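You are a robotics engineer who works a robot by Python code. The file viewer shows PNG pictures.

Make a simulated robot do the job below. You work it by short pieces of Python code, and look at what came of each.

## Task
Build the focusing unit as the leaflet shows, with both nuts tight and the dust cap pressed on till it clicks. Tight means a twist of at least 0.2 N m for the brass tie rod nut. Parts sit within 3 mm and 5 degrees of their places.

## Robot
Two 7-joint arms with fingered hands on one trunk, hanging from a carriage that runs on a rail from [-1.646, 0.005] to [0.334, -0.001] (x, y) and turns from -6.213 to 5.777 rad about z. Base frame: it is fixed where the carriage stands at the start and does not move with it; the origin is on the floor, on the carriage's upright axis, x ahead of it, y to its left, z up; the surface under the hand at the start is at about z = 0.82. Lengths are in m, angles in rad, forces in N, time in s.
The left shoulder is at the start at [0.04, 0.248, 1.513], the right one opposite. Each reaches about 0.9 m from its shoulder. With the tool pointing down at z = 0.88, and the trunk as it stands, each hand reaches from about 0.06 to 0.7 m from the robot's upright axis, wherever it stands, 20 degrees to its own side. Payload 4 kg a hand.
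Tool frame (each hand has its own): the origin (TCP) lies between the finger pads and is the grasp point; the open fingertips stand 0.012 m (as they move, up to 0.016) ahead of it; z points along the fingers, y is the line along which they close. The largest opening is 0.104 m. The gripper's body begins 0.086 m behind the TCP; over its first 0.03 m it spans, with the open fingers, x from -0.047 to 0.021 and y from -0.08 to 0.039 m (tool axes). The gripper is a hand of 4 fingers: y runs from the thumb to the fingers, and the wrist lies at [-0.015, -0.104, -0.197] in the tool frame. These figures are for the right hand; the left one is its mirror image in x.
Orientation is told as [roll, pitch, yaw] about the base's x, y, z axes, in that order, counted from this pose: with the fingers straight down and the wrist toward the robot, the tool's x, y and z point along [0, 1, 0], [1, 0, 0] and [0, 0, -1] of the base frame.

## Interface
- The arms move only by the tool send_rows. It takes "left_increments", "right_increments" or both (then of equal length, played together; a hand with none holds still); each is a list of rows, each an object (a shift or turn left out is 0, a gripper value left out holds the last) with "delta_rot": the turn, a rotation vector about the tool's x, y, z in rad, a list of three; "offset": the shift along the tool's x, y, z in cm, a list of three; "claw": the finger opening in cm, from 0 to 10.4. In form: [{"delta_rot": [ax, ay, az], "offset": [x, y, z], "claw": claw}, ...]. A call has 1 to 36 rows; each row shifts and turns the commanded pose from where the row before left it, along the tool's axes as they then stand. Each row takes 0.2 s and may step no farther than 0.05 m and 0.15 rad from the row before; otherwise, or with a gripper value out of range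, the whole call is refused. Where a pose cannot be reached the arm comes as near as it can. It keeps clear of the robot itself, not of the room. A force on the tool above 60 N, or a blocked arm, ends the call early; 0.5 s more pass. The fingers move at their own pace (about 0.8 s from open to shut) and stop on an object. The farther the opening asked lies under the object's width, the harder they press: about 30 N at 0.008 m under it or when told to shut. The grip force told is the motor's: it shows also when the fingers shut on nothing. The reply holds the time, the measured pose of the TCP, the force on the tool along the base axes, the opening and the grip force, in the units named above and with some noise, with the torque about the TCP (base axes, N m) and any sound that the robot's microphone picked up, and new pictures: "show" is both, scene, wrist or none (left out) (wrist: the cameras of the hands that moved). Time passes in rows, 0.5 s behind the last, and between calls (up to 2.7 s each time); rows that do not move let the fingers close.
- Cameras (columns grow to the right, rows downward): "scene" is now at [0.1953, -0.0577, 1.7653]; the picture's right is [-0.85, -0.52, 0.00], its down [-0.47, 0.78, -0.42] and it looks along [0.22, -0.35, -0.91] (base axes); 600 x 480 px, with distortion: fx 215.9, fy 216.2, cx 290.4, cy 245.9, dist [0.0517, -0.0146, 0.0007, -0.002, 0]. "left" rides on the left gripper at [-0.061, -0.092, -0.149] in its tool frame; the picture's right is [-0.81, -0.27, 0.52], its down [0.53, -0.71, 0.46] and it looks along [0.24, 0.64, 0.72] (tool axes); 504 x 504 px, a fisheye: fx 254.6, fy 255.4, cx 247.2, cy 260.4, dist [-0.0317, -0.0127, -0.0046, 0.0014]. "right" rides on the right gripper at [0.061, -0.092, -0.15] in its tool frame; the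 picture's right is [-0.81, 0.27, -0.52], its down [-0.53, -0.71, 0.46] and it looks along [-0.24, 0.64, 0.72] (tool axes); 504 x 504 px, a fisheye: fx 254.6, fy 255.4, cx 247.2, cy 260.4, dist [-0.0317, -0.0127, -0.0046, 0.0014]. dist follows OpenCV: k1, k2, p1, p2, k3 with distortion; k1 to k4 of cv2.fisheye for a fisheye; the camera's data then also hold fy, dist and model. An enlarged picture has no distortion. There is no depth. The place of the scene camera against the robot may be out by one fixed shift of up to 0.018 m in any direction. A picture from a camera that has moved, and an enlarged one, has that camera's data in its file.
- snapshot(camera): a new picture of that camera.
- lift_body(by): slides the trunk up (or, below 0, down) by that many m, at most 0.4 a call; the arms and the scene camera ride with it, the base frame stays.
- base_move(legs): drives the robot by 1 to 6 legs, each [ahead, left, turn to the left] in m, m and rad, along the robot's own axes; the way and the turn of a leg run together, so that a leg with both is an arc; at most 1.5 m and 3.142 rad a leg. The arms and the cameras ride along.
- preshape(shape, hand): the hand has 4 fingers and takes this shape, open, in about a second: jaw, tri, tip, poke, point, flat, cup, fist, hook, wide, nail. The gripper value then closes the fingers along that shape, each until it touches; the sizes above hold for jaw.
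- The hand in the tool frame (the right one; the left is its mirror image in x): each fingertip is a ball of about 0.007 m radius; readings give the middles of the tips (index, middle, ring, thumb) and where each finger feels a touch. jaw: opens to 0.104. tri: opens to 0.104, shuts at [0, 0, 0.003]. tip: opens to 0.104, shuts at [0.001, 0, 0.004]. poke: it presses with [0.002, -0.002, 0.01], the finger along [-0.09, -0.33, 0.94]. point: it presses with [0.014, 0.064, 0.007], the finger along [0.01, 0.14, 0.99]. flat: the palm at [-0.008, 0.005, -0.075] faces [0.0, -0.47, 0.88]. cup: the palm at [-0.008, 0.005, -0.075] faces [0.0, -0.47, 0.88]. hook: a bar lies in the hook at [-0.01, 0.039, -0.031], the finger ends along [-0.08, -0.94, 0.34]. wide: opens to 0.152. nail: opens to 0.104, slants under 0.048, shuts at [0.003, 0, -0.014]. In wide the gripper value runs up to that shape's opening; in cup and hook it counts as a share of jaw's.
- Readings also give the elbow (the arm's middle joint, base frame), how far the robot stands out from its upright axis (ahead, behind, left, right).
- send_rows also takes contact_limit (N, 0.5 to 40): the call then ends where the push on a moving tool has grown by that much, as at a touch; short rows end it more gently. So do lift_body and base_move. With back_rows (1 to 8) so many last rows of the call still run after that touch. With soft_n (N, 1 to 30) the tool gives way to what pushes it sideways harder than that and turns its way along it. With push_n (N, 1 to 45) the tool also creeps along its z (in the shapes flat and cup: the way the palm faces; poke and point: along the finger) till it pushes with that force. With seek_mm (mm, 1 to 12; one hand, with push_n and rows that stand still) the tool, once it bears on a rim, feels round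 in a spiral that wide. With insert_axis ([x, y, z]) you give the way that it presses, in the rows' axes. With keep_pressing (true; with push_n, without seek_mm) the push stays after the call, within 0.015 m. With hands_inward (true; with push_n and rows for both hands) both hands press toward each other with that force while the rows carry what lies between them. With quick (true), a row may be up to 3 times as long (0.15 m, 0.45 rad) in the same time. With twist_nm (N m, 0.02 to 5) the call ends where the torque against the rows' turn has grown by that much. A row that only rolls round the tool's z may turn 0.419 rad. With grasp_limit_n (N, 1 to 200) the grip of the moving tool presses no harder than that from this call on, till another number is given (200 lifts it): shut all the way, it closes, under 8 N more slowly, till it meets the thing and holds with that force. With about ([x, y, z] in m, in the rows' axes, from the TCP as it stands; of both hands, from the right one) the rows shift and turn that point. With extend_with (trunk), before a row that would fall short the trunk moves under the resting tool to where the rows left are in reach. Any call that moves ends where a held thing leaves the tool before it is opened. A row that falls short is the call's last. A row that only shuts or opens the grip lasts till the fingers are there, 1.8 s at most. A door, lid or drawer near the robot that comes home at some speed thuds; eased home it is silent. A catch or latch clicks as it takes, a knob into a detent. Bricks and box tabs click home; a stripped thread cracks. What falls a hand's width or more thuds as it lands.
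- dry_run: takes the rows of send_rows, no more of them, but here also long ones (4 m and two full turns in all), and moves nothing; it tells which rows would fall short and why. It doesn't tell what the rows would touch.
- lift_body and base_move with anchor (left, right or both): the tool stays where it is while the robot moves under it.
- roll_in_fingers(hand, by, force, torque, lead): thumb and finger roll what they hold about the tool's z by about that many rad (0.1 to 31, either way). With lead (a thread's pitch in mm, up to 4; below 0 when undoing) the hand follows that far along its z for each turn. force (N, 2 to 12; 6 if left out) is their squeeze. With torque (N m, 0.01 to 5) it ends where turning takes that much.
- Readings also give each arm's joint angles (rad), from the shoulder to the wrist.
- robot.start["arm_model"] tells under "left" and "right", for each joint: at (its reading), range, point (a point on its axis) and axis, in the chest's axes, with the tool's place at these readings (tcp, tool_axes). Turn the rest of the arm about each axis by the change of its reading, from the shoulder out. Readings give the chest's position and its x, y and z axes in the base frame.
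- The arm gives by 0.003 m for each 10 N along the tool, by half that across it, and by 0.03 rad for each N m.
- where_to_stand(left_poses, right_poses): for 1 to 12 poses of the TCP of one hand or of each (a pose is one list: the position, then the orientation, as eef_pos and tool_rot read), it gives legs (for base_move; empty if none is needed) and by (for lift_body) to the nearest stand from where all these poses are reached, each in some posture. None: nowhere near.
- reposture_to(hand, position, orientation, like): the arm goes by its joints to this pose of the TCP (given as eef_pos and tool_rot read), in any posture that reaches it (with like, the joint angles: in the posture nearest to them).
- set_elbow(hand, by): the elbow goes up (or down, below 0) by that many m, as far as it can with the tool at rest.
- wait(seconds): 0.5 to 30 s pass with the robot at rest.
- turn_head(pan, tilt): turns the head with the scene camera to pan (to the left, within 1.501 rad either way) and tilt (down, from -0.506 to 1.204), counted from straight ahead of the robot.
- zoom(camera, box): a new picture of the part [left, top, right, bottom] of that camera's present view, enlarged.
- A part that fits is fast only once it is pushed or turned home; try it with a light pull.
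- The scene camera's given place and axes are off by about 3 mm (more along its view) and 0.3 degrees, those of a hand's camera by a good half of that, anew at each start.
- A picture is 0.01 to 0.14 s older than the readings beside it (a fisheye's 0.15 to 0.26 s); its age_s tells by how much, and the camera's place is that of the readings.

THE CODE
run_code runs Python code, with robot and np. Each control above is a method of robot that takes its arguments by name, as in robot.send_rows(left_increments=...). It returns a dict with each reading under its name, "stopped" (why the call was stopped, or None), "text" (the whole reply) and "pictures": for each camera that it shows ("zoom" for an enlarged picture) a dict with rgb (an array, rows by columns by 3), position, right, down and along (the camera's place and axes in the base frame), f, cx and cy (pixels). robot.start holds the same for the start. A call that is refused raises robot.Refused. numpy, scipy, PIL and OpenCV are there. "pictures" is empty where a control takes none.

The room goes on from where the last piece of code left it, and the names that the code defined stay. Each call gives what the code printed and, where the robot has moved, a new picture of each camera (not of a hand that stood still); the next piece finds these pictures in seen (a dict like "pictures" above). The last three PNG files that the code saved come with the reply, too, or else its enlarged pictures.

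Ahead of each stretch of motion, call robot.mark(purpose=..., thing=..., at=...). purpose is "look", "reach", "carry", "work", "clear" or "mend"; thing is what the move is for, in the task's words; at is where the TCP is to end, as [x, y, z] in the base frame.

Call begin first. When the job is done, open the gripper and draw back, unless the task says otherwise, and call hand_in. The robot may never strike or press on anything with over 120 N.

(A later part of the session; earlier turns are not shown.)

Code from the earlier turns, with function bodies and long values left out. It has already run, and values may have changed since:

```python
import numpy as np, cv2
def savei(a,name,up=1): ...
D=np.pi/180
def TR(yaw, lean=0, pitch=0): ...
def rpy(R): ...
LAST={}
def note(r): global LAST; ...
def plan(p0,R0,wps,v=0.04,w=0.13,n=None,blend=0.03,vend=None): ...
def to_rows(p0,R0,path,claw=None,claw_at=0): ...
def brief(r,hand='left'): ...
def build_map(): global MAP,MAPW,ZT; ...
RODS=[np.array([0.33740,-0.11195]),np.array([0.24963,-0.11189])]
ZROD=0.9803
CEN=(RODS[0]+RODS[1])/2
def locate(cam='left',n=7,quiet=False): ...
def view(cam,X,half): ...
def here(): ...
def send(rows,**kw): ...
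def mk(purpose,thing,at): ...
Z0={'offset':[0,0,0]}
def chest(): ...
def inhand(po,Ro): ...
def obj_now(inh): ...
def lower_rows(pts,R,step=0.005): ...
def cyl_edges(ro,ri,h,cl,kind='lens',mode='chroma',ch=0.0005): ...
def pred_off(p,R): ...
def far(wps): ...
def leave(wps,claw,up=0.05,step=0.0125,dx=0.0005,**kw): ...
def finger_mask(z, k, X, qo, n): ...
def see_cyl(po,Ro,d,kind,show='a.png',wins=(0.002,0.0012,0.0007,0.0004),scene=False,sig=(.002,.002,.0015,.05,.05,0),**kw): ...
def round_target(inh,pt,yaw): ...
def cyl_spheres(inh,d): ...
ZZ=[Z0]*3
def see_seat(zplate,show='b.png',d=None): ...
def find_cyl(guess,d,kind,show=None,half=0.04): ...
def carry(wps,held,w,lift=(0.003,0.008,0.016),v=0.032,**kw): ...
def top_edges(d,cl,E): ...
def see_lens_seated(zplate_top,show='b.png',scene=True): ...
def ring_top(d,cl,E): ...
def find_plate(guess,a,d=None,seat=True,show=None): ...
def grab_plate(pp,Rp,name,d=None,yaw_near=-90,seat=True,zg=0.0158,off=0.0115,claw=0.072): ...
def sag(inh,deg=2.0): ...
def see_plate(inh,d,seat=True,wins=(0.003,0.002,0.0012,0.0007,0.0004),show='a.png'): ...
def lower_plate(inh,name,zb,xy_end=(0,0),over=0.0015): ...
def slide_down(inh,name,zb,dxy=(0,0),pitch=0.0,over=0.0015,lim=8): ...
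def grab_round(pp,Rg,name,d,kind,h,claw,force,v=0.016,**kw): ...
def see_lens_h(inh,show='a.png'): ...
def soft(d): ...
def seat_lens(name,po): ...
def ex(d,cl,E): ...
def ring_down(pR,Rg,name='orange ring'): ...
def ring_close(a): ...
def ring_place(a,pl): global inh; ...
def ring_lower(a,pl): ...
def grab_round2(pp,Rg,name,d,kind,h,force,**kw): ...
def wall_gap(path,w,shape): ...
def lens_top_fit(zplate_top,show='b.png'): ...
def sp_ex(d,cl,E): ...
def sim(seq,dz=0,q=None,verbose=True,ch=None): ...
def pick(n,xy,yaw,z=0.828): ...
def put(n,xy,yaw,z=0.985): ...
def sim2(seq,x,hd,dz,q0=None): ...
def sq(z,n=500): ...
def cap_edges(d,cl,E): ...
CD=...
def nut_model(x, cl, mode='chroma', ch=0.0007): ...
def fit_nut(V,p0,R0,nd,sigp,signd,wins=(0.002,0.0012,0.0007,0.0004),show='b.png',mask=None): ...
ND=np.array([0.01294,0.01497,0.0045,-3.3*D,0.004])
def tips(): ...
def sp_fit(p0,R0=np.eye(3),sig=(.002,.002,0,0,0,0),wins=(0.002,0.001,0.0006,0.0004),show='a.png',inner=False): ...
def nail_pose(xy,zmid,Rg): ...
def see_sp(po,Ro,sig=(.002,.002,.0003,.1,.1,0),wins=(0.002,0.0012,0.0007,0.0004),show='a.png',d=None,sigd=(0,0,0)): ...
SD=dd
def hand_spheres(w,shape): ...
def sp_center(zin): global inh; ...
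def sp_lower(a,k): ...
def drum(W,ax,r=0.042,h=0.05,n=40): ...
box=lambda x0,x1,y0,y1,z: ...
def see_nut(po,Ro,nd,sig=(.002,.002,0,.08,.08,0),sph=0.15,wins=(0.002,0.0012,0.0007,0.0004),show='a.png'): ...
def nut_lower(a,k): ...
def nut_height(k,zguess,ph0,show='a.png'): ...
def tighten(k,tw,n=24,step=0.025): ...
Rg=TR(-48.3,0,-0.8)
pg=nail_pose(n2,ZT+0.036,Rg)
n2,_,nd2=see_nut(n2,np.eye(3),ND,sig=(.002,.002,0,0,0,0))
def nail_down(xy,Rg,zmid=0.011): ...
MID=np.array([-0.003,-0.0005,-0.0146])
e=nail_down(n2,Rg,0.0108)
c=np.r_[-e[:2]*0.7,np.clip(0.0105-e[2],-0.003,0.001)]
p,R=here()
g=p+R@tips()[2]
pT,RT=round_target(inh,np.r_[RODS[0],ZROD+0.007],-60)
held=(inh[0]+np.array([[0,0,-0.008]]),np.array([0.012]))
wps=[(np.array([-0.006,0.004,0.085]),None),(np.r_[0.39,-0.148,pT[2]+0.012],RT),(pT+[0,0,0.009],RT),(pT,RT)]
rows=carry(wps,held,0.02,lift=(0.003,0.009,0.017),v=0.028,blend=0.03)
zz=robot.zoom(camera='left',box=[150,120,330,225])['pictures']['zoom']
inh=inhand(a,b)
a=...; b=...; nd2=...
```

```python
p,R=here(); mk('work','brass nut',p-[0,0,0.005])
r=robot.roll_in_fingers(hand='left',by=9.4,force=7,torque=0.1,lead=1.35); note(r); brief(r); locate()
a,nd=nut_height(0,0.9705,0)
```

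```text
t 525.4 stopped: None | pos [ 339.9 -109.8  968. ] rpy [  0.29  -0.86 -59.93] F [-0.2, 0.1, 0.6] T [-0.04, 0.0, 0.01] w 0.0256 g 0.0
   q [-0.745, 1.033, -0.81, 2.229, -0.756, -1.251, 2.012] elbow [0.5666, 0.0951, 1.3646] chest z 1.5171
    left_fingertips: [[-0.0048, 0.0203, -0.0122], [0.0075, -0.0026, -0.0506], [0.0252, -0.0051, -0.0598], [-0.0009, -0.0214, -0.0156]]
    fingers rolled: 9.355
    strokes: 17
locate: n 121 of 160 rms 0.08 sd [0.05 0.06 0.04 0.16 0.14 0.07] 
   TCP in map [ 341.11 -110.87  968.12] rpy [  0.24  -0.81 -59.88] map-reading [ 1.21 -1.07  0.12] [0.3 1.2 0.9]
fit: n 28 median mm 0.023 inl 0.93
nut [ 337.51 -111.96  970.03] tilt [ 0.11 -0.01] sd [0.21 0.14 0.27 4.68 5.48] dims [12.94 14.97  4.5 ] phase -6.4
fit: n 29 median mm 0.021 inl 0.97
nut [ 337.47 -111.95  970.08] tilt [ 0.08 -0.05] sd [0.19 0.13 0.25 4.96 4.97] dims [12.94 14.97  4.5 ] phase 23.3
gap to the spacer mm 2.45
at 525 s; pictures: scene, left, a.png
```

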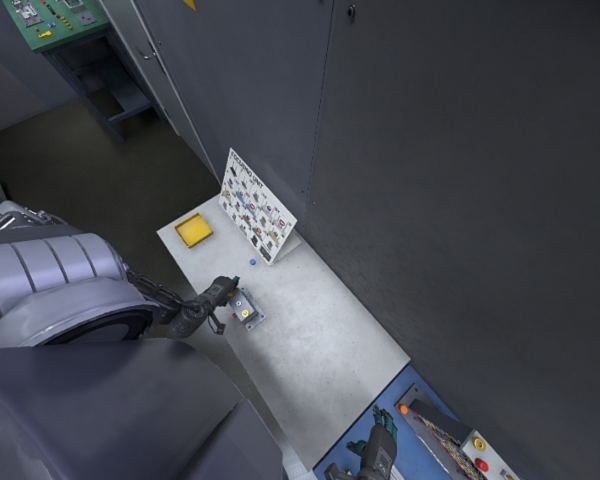

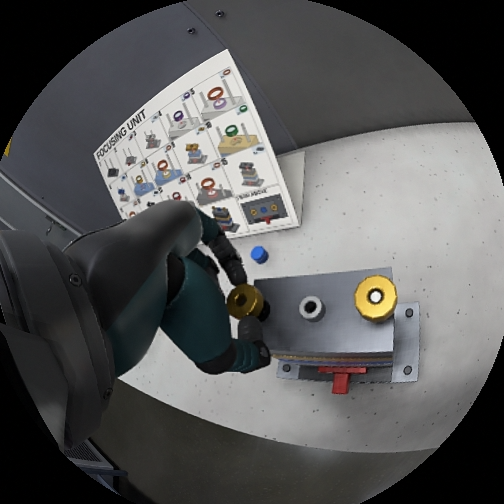

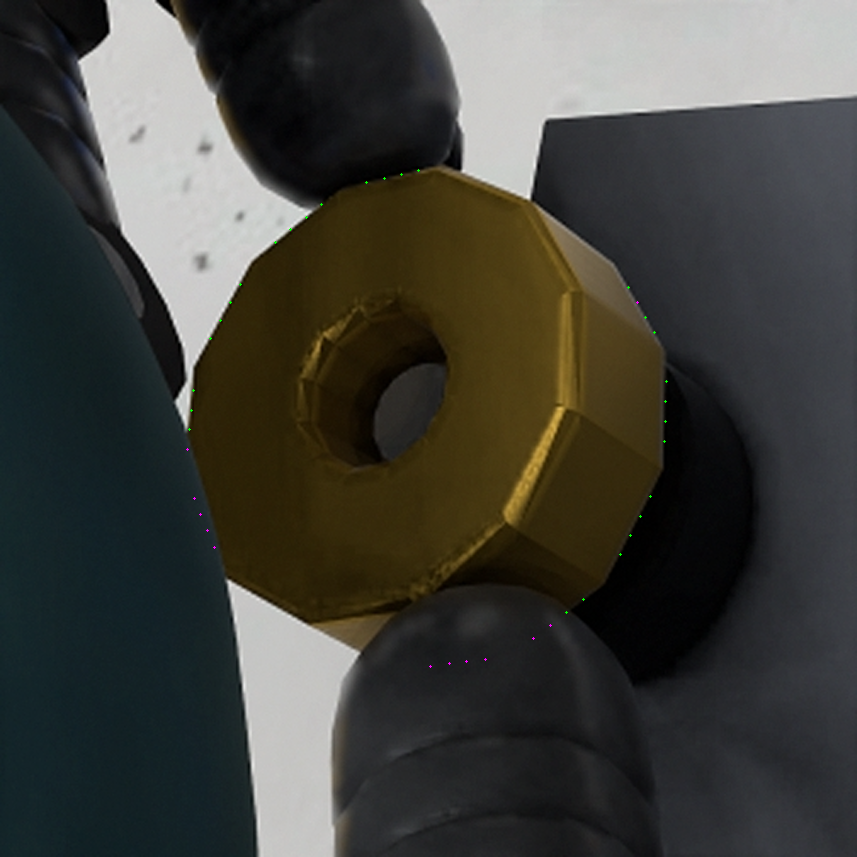

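```python
r=robot.roll_in_fingers(hand='left',by=18,force=7,torque=0.1,lead=1.7); note(r); brief(r); locate()
a,nd=nut_height(0,0.9675,0); phA=nd[3]; print('phase',round(phA/D,1))
```

```text
t 586.7 stopped: None | pos [ 340.4 -110.3  963.6] rpy [  0.29  -0.86 -59.93] F [-0.2, -0.5, 1.1] T [0.03, -0.02, 0.01] w 0.0255 g 0.1
   q [-0.74, 1.023, -0.81, 2.213, -0.757, -1.243, 2.014] elbow [0.5671, 0.0924, 1.3635] chest z 1.5171
    left_mean force: [-0.15, 0.76, -0.02]
    left_fingertips: [[-0.0112, 0.0205, -0.0128], [0.0075, -0.0026, -0.0506], [0.0251, -0.0057, -0.0589], [0.0066, -0.0197, -0.015]]
    fingers rolled: 17.663
    strokes: 30
locate: n 123 of 163 rms 0.072 sd [0.05 0.05 0.04 0.15 0.13 0.07] 
   TCP in map [ 341.45 -111.22  963.57] rpy [  0.23  -0.8  -59.87] map-reading [ 1.05 -0.92 -0.03] [0.4 1.4 1.1]
fit: n 30 median mm 0.038 inl 1.0
nut [ 337.53 -111.98  967.38] tilt [ 0.13 -0.07] sd [0.21 0.11 0.24 4.97 5.89] dims [12.94 14.97  4.5 ] phase -12.0
fit: n 29 median mm 0.03 inl 1.0
nut [ 337.56 -111.98  967.35] tilt [ 0.12 -0.03] sd [0.2  0.12 0.25 4.79 5.61] dims [12.94 14.97  4.5 ] phase 18.2
gap to the spacer mm -0.28
phase 18.2
at 587 s; pictures: scene, left, a.png
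```

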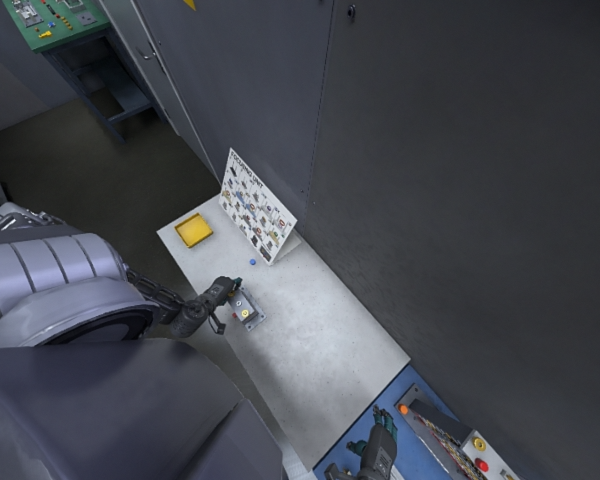

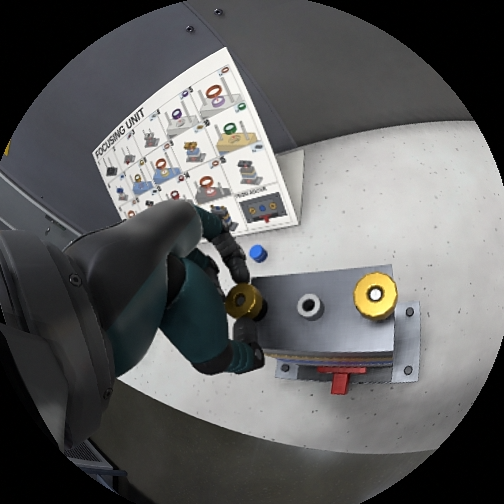

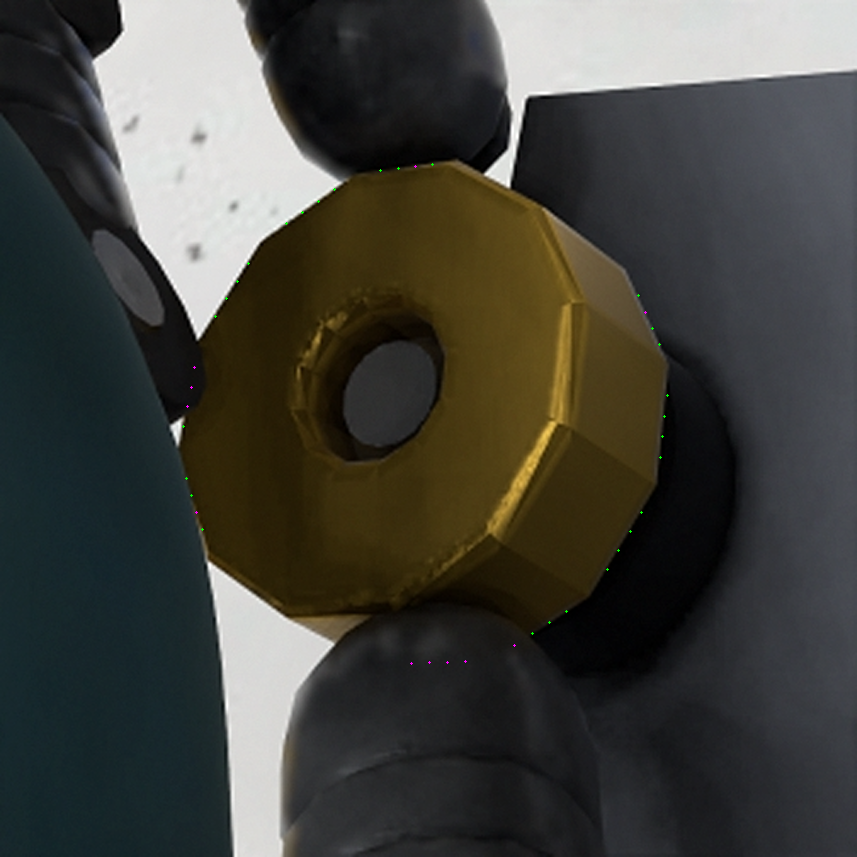

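```python
Rg=TR(-55); pg=np.r_[RODS[0],0.9810]-Rg@[0,0.0005,0]; p,R=here()
rows=lower_rows([(np.r_[p[:2],p[2]+0.009],0.009),(pg,0.01)],Rg); rows[0]['claw']=3.4
mk('reach','brass nut',pg); r=send(rows+[Z0])
r=robot.preshape(shape='tri',hand='left'); note(r); locate()
p,R=here(); e=pg-p; print(np.round(e*1000,2))
r=send([{'offset':list(R.T@(e*[0.8,0.8,0.9])*100),'claw':4.0},Z0,Z0,{'claw':0.0},Z0,Z0],grasp_limit_n=30); locate()
p,R=here(); print('rod in tool',np.round(R.T@(np.r_[RODS[0],p[2]]-p)*1000,2))
a,nd=nut_height(0,0.9674,phA); print('phase',round(nd[3]/D,1))
```

```text
t 587.9 stopped: None | pos [ 336.3 -110.9  979.9] rpy [  0.     0.17 -55.23] F [0.5, 0.1, 0.7] T [0.01, -0.01, -0.02] w 0.0338 g 0.1
   q [-0.761, 1.019, -0.784, 2.278, -0.71, -1.309, 2.019] elbow [0.5648, 0.097, 1.3674] chest z 1.5171
    left_fingertips: [[-0.0018, 0.0246, -0.0141], [0.0084, -0.0028, -0.0464], [0.0249, -0.0073, -0.0563], [-0.0024, -0.0245, -0.0142]]
    left joints allow a turn about the tool's z of: [1.745, -2.094]
locate: n 121 of 156 rms 0.089 sd [0.06 0.07 0.05 0.18 0.17 0.08] 
   TCP in map [ 337.42 -111.84  980.4 ] rpy [ -0.07   0.18 -55.25] map-reading [ 1.32 -0.94  0.7 ] [ 1.   2.2 -0.3]
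[-0.31  0.3   0.6 ]
t 592.4 stopped: None | pos [ 333.7 -111.8  980.8] rpy [ -0.34   0.17 -55.46] F [-5.6, -1.5, 0.7] T [-0.11, -0.02, -0.08] w 0.0124 g 30.0
   q [-0.759, 1.014, -0.785, 2.276, -0.714, -1.307, 2.018] elbow [0.5633, 0.101, 1.3651] chest z 1.5171
    left_mean force: [-1.17, -1.14, -0.15]
    left_fingertips: [[-0.0109, 0.0086, 0.0023], [0.0107, 0.0157, 0.0043], [0.0248, -0.0058, -0.0631], [-0.0047, -0.0139, 0.0019]]
    left_touch: [[-0.0069, 0.0061, 0.003], [0.0091, 0.0117, 0.0041], -, [-0.0024, -0.0086, 0.0022]]
    left joints allow a turn about the tool's z of: [1.745, -2.094]
locate: n 129 of 166 rms 0.093 sd [0.06 0.07 0.05 0.19 0.16 0.09] 
   TCP in map [ 334.58 -113.55  980.17] rpy [ -0.38   0.14 -55.37] map-reading [ 0.88 -1.75 -0.63] [-0.8  0.1  1.6]
rod in tool [ 3.23  0.29 -0.02]
fit: n 12 median mm 0.053 inl 1.0
nut [ 337.36 -111.9   967.73] tilt [-0.03  0.05] sd [0.27 0.16 0.39 5.13 4.99] dims [12.94 14.97  4.5 ] phase 20.6
fit: n 16 median mm 0.038 inl 1.0
nut [ 337.39 -111.99  967.65] tilt [-0.06 -0.07] sd [0.26 0.15 0.38 5.22 5.3 ] dims [12.94 14.97  4.5 ] phase 20.8
gap to the spacer mm 0.01
phase 20.8
at 592 s; pictures: scene, left, a.png
```

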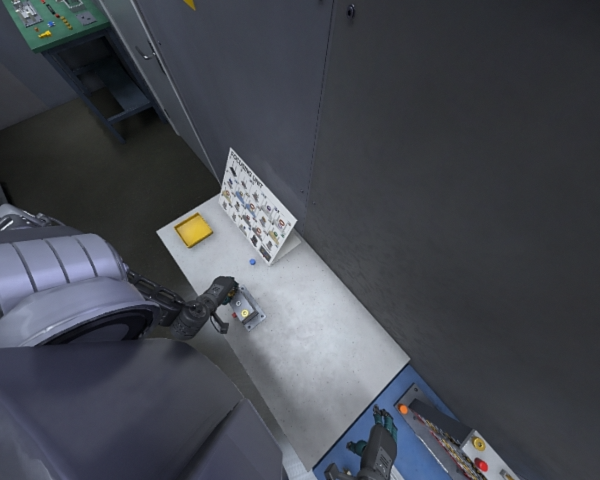

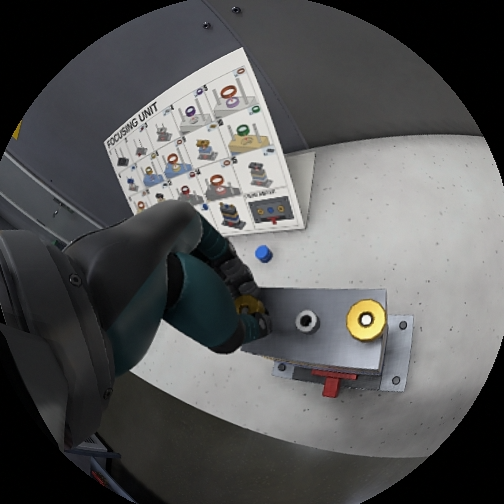

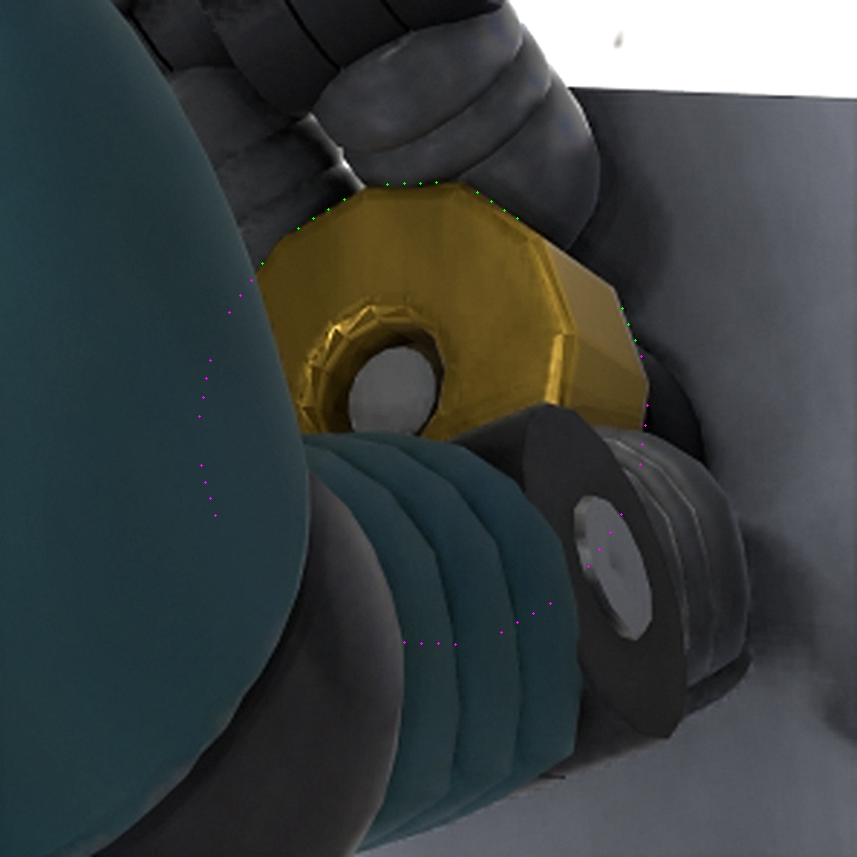

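```python
def twist(k):
    p,R=here(); F=np.array(LAST['left_force']);T=np.array(LAST['left_torque']); return round(T[2]+np.cross(np.r_[p[:2]-RODS[k],0],F)[2],3)
print('twist now',twist(0))
p,R=here(); mk('work','brass nut',p); ax=R.T@[0,0,-1]
r=send([{'delta_rot':list(ax*0.04)}]*22,twist_nm=0.38,about=[0.0008,0.0005,0.004],grasp_limit_n=24); print('twist about the rod',twist(0))
p,R=here(); print('rod in tool',np.round(R.T@(np.r_[RODS[0],p[2]]-p)*1000,2))
savei(np.clip(np.asarray(view('left',[*RODS[0],0.975],0.035)['rgb'])*1.6,0,255),'b.png',1.7)
```

```text
twist now -0.085
t 597.2 stopped: None | pos [ 333.6 -119.4  982.4] rpy [   0.     -0.4  -105.31] F [-5.0, -13.4, -1.8] T [0.01, 0.04, 0.04] w 0.0 g 24.5
   q [-0.7, 1.358, -0.846, 2.258, -0.895, -0.752, 1.763] elbow [0.6147, 0.0339, 1.4328] chest z 1.5173
    left_fingertips: [[-0.0098, 0.0074, 0.0051], [0.0132, 0.0032, 0.0013], [0.0248, -0.0048, -0.0653], [-0.013, 0.0045, -0.0024]]
    left_touch: [-, [0.0106, -0.002, 0.0018], -, [-0.0103, 0.0039, 0.0031]]
    left joints allow a turn about the tool's z of: [0.698, -2.793]
twist about the rod 0.033
rod in tool [ 0.41 -9.65 -0.08]
at 597 s; pictures: scene, left, b.png
```

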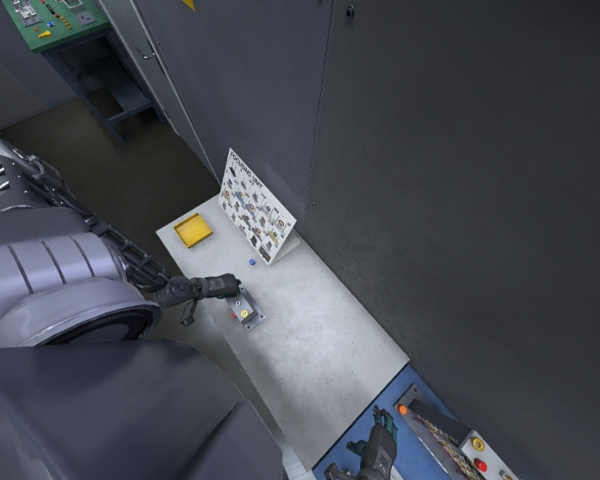

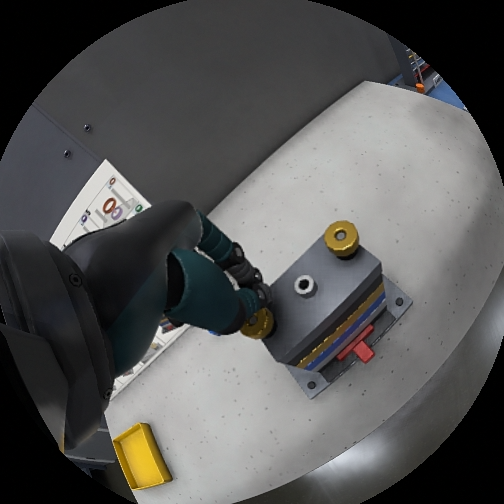

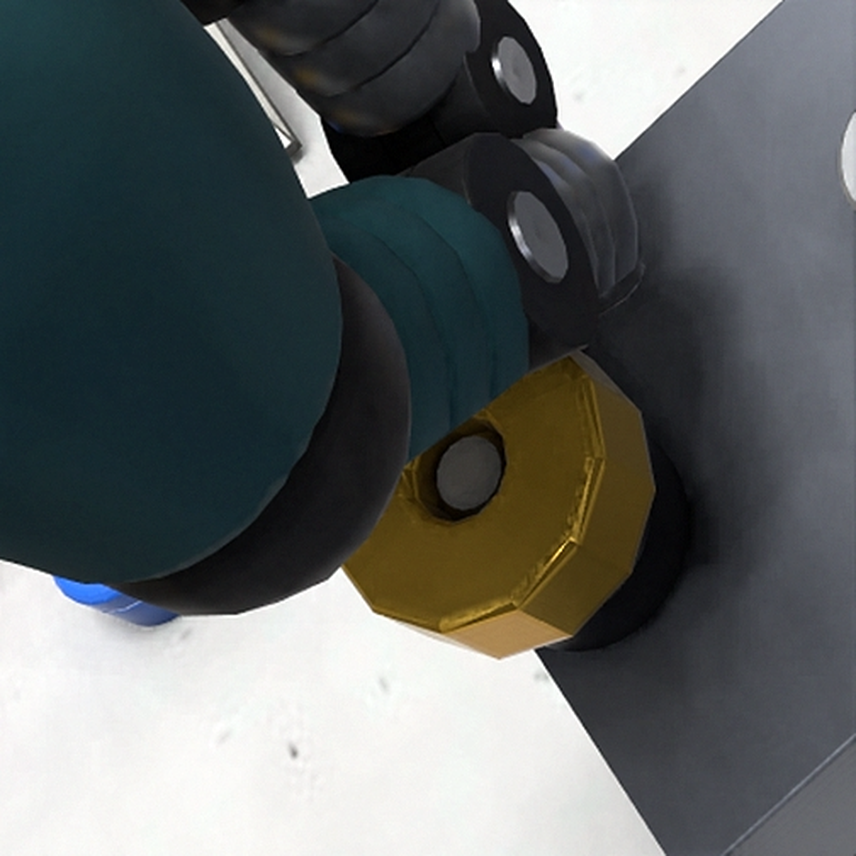

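```python
p,R=here(); mk('mend','brass nut',p+[0,0,0.02])
up=R.T@[0,0,1]
rows=[{'offset':list(np.array([0,0.6,0])+0.2*up)},{'offset':list(np.array([0,0.4,0])+0.6*up)},{'offset':list(1.2*up)},Z0,{'claw':4.0},Z0,Z0]
r=send(rows); locate()
a,nd=nut_height(0,0.9674,phA); print('phase',round(nd[3]/D,1),'before',round(phA/D,1))
savei(np.clip(np.asarray(view('left',[*CEN,0.965],0.07)['rgb'])*1.3,0,255),'b.png',1.7)
```

```text
t 599.5 stopped: None | pos [ 333.3 -120.3 1000.4] rpy [  -0.17    0.4  -105.48] F [0.3, 1.0, -0.5] T [0.02, 0.02, -0.01] w 0.0397 g 0.1
   q [-0.702, 1.412, -0.841, 2.321, -0.846, -0.777, 1.747] elbow [0.6234, 0.0179, 1.4449] chest z 1.5164
    left_mean force: [-0.13, -0.06, -0.14]
    left_fingertips: [[-0.0082, 0.0282, 0.004], [0.0087, 0.0274, 0.0041], [0.0254, -0.0062, -0.0565], [0.0006, -0.0279, 0.0031]]
    left joints allow a turn about the tool's z of: [0.698, -2.793]
locate: n 238 of 321 rms 0.086 sd [0.04 0.03 0.03 0.09 0.06 0.05] 
   TCP in map [ 334.15 -120.79  999.64] rpy [  -0.17    0.41 -105.46] map-reading [ 0.85 -0.49 -0.76] [ 0.2 -0.   0.4]
fit: n 29 median mm 0.027 inl 1.0
nut [ 337.47 -111.81  967.5 ] tilt [0.02 0.01] sd [0.08 0.19 0.31 4.84 4.89] dims [12.94 14.97  4.5 ] phase 19.9
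fit: n 25 median mm 0.023 inl 1.0
nut [ 337.49 -111.82  967.49] tilt [-0.    0.02] sd [0.09 0.18 0.3  4.82 4.88] dims [12.94 14.97  4.5 ] phase 19.8
gap to the spacer mm -0.14
phase 19.8 before 18.2
at 600 s; pictures: scene, left, a.png, b.png
```

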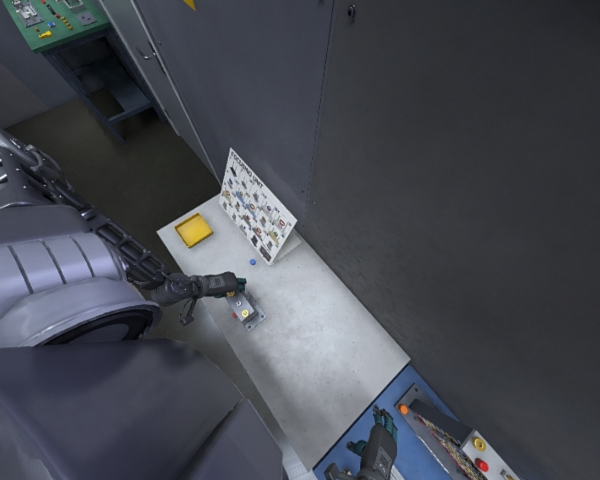

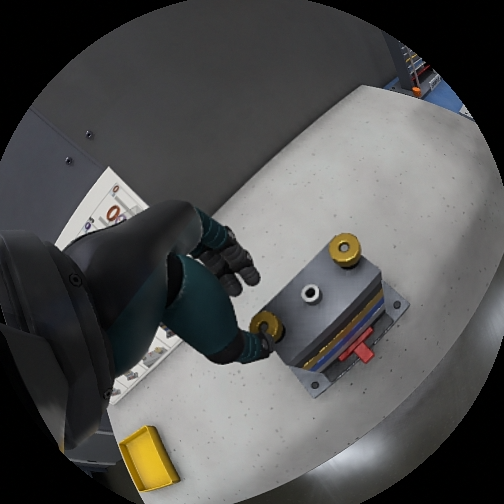

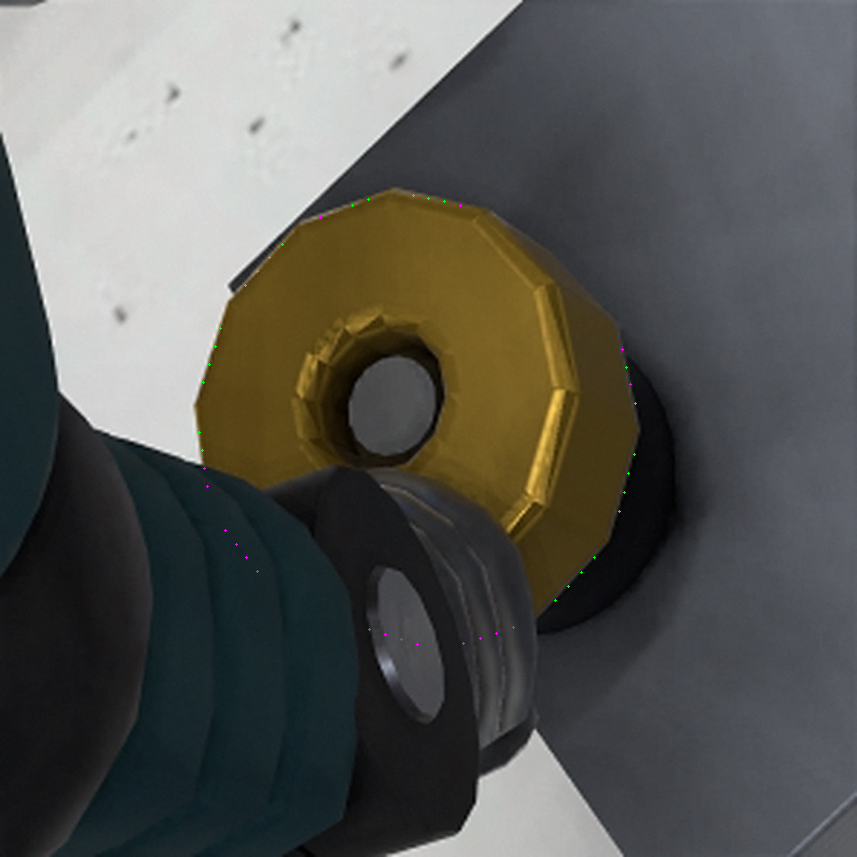

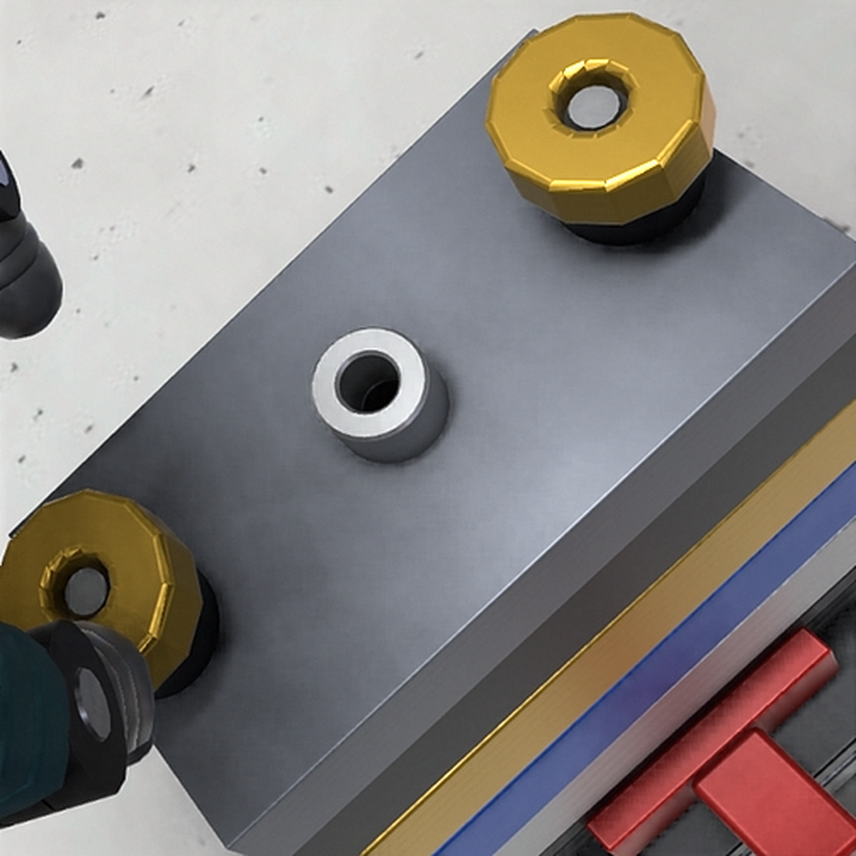

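```python
import inspect
print(LAST['text'])
p,R=here(); print(p,rpy(R))
z=view('scene',np.r_[CEN[:2],0.96],0.09); savei(z['rgb'],'a.png')
z=view('left',np.r_[RODS[0],0.975],0.04); savei(z['rgb'],'b.png')
s=robot.snapshot(camera='left'); savei(s['pictures']['left']['rgb'],'c.png',2)
print(ND, SD, CD, MID)
```

```text
time_s: 599.5
left_eef_pos: [0.3333, -0.1203, 1.0004]
left_tool_rot: [-0.003, 0.007, -1.841]
left_force: [0.3, 1.0, -0.5]
left_mean force: [-0.13, -0.06, -0.14]
left_torque: [0.02, 0.02, -0.01]
left_width: 0.0397
left_gripper_force: 0.1
left_shape: tri
left_fingertips: [[-0.0082, 0.0282, 0.004], [0.0087, 0.0274, 0.0041], [0.0254, -0.0062, -0.0565], [0.0006, -0.0279, 0.0031]]
left_joint angles: [-0.702, 1.412, -0.841, 2.321, -0.846, -0.777, 1.747]
left_elbow: [0.6234, 0.0179, 1.4449]
right_eef_pos: [-0.2041, -0.2028, 1.0207]
right_tool_rot: [0.0, 0.0, -1.523]
right_force: [1.0, 0.0, -0.5]
right_mean force: [-0.02, 0.0, -0.08]
right_torque: [0.0, -0.01, 0.0]
right_width: 0.1037
right_gripper_force: 0.1
right_shape: jaw
right_fingertips: [[0.006, 0.0586, 0.0031], [-0.0107, 0.0588, 0.004], [-0.0276, 0.0586, 0.0008], [-0.0005, -0.0585, 0.0012]]
right_joint angles: [-1.148, 0.209, 0.063, 2.4, 0.026, -0.611, 0.197]
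right_elbow: [-0.2694, 0.2208, 1.3598]
left joints allow a turn about the tool's z of: [0.698, -2.793]
trunk travel left (down, up): [-0.639, 0.124]
robot x, y, heading: [0.0576, 0.0037, -1.518]
stands out: [0.271, 0.307, 0.639, 0.378]
chest position: [0.0563, -0.0004, 1.5164]
chest axes: [[0.0468, -0.9989, 0.0], [0.9989, 0.0468, 0.0], [0.0, 0.0, 1.0]]
head pan, tilt: [0.85, 1.201]
[ 0.33414625 -0.12079354  0.99964436] [-0.00302481  0.00721795 -1.84055487]
[ 0.01294     0.01497     0.0045     -0.05759587  0.004     ] [0.00978849 0.004405   0.00785918] [0.01186128 0.008      0.01738819] [-0.003  -0.0005 -0.0146]
at 600 s; pictures: a.png, b.png, c.png
```

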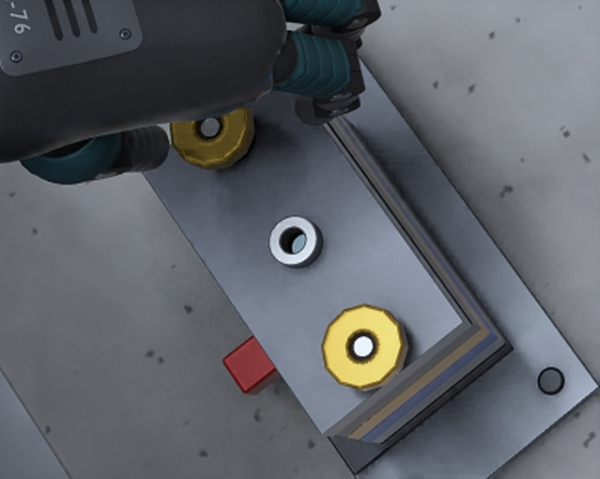

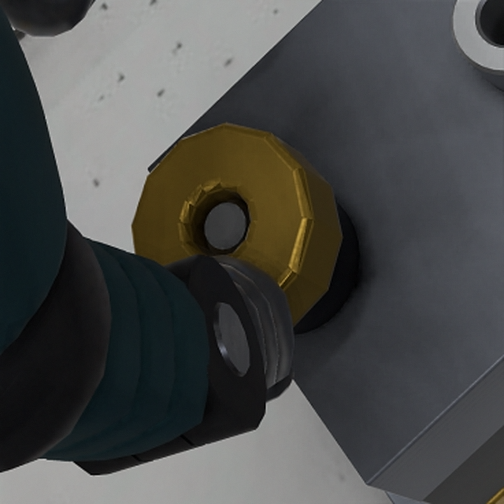

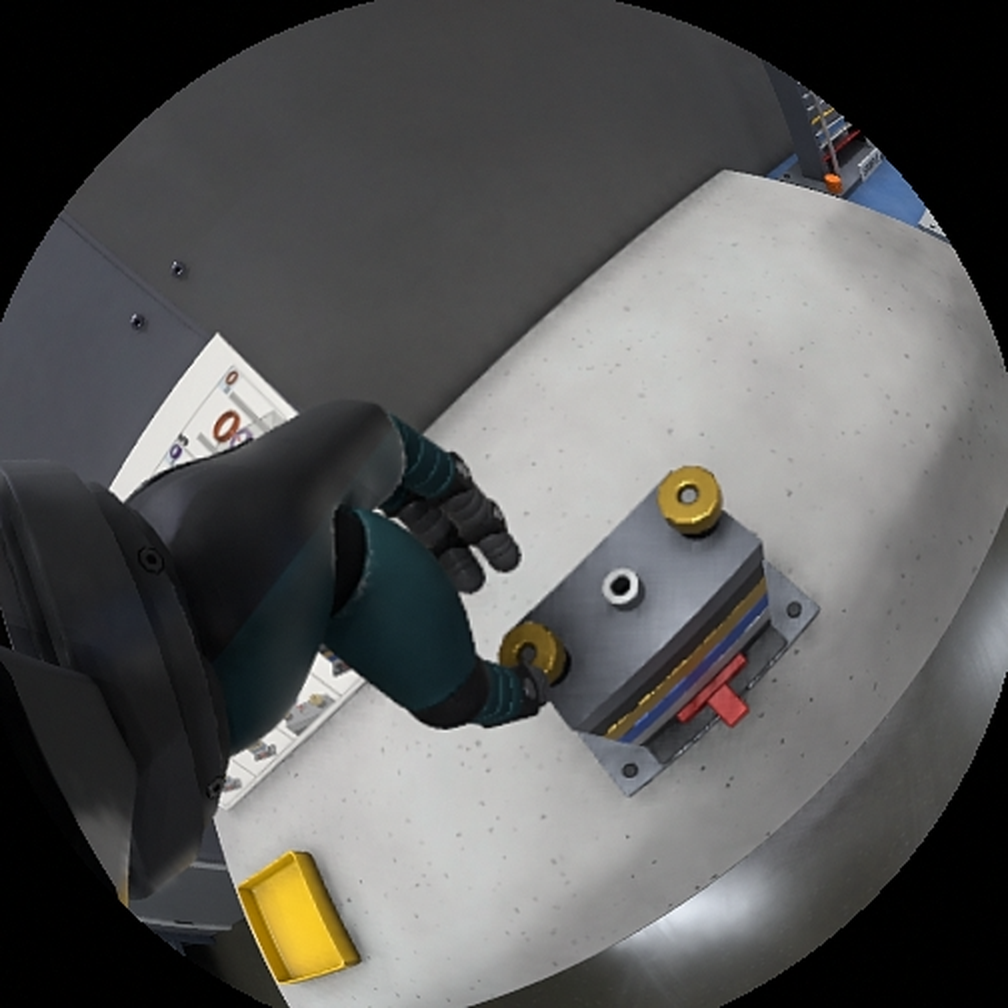

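```python
PC=np.array([-0.0035,-0.0007,-0.0146])
def nutpose(k,yaw,zc=0.9772):
    Rg=TR(yaw); return np.r_[RODS[k],zc]-Rg@PC,Rg
pg,Rg=nutpose(0,-55)
print(pg)
mk('reach','brass tie rod nut (left)',pg)
r=robot.preshape(shape='nail',hand='left'); note(r)
p,R=here()
path=plan(p,R,[(np.r_[pg[:2],0.996],TR(-72)),(pg+[0,0,0.016],Rg)],v=0.012)
rows=to_rows(p,R,path); rows[0]['claw']=3.7
print(len(rows), [np.round(q[0][2],4) for q in path])
print(robot.dry_run(left_increments=rows)['text'])
r=send(rows+ZZ); locate()
p,R=here(); print('to go',np.round((pg-p)*1000,2), LAST['left_fingertips'])
a,nd=nut_height(0,0.9673,19.8*D)
```

```text
[ 0.34066854 -0.11051589  0.9626    ]
9 [np.float64(0.9993), np.float64(0.9986), np.float64(0.9978), np.float64(0.9962), np.float64(0.9936), np.float64(0.9909), np.float64(0.9861), np.float64(0.981), np.float64(0.9786)]
every row is in reach
left fingertips at the last pose, as now bent (base frame): [[0.373, -0.157, 0.977], [0.345, -0.101, 1.026], [0.356, -0.09, 1.036], [0.306, -0.061, 0.978]]
t 603.1 stopped: None | pos [ 338.8 -110.6  980.2] rpy [ -0.17  -0.11 -55.18] F [0.4, 0.2, 0.1] T [-0.01, 0.04, 0.0] w 0.0363 g 0.2
   q [-0.75, 1.038, -0.799, 2.279, -0.707, -1.314, 2.042] elbow [0.5721, 0.0941, 1.3658] chest z 1.5169
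    left_mean force: [0.03, -0.01, 0.02]
    left_fingertips: [[-0.0006, 0.0247, -0.0141], [0.0089, -0.0033, -0.0471], [0.0254, -0.0073, -0.0557], [-0.0011, -0.0269, -0.015]]
    left joints allow a turn about the tool's z of: [1.745, -2.094]
locate: n 120 of 159 rms 0.076 sd [0.06 0.06 0.05 0.16 0.15 0.08] 
   TCP in map [ 340.8  -110.95  979.96] rpy [-1.800e-01  5.000e-02 -5.506e+01] map-reading [ 2.   -0.35 -0.24] [2.3 1.8 2. ]
to go [ -0.13   0.43 -17.36] [[-0.0006, 0.0247, -0.0141], [0.0089, -0.0033, -0.0471], [0.0254, -0.0073, -0.0557], [-0.0011, -0.0269, -0.015]]
fit: n 34 median mm 0.015 inl 1.0
nut [ 337.49 -111.86  967.5 ] tilt [ 0.   -0.02] sd [0.17 0.09 0.22 4.83 4.6 ] dims [12.94 14.97  4.5 ] phase 19.7
fit: n 33 median mm 0.036 inl 1.0
nut [ 336.37 -111.42  969.2 ] tilt [0.07 0.01] sd [0.31 0.13 0.44 4.88 5.34] dims [12.94 14.97  4.5 ] phase 47.6
gap to the spacer mm 1.57
at 603 s; pictures: scene, left, a.png
```

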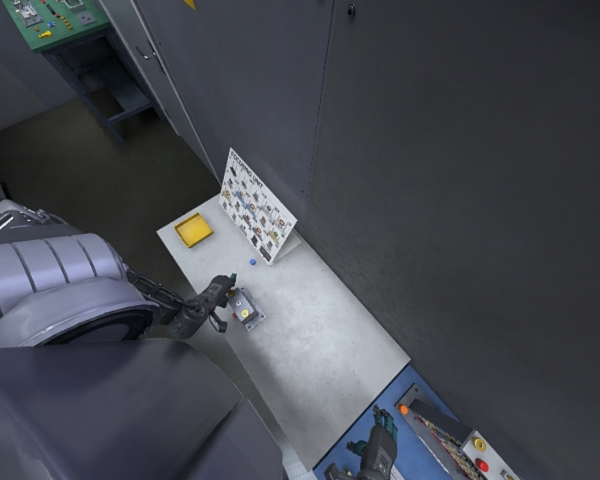

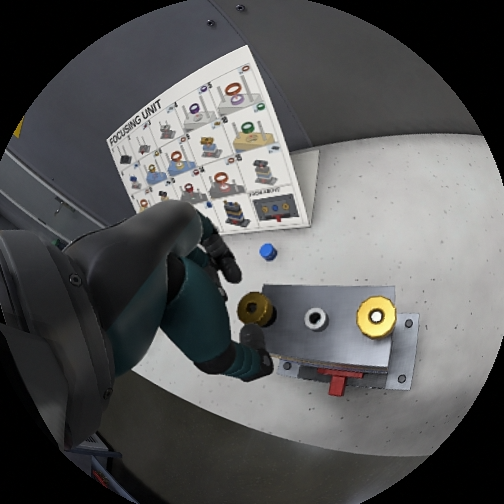

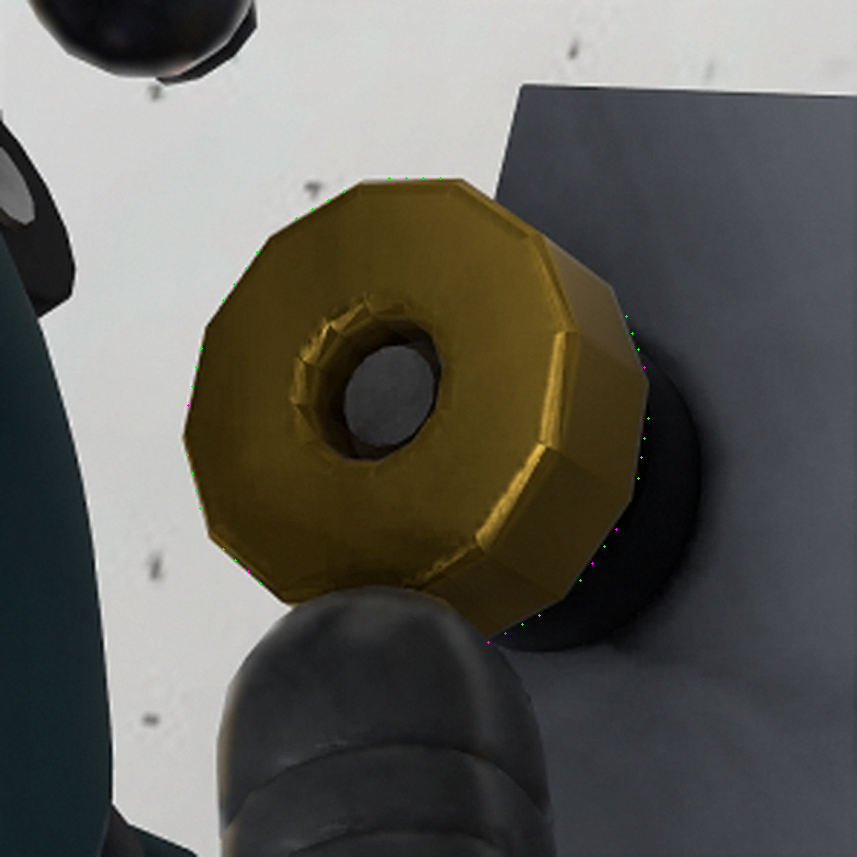

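```python
p,R=here(); pm=np.r_[p[:2]+soft(pg-p)[:2],pg[2]]
r=send(lower_rows([(pm+[0,0,0.004],0.007),(pm,0.004)],Rg)+ZZ); locate()
p,R=here(); print('to go',np.round((pg-p)*1000,2), LAST['left_fingertips'])
a,b,nd=see_nut(np.r_[RODS[0],0.9674],np.eye(3),np.r_[ND[:3],19.7*D,ND[4]],sig=(.0003,.0003,.003,0.005,0.005,0),sph=0.2,wins=(0.0012,0.0007,0.0004))
print('nut in tool',np.round(R.T@(np.r_[RODS[0],0.9772]-p)*1000,2))
z=view('scene',np.r_[RODS[0],0.975],0.04); savei(z['rgb'],'b.png')
```

```text
t 604.6 stopped: None | pos [ 339.7 -109.7  961.6] rpy [  0.4   -0.29 -55.29] F [0.3, -1.0, -0.1] T [0.01, -0.01, 0.0] w 0.0363 g 0.0
   q [-0.73, 0.993, -0.808, 2.215, -0.723, -1.293, 2.035] elbow [0.5561, 0.0974, 1.3558] chest z 1.5169
    left_mean force: [0.05, -0.05, -0.35]
    left_fingertips: [[-0.0006, 0.0247, -0.0141], [0.0089, -0.0033, -0.0471], [0.0254, -0.0073, -0.0557], [-0.0011, -0.0269, -0.015]]
    left joints allow a turn about the tool's z of: [1.745, -2.094]
locate: n 108 of 147 rms 0.07 sd [0.06 0.06 0.04 0.15 0.15 0.08] 
   TCP in map [ 340.7  -110.08  962.34] rpy [  0.42  -0.27 -55.13] map-reading [ 1.   -0.38  0.74] [ 0.4 -0.2  2.7]
to go [-0.03 -0.43  0.26] [[-0.0006, 0.0247, -0.0141], [0.0089, -0.0033, -0.0471], [0.0254, -0.0073, -0.0557], [-0.0011, -0.0269, -0.015]]
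fit: n 34 median mm 0.029 inl 0.97
nut [ 337.64 -111.97  967.48] tilt [0.02 0.01] sd [0.21 0.11 0.25 4.75 4.68] dims [12.94 14.97  4.5 ] phase 19.2
nut in tool [ -3.67  -0.29 -14.88]
at 605 s; pictures: scene, left, a.png, b.png
```

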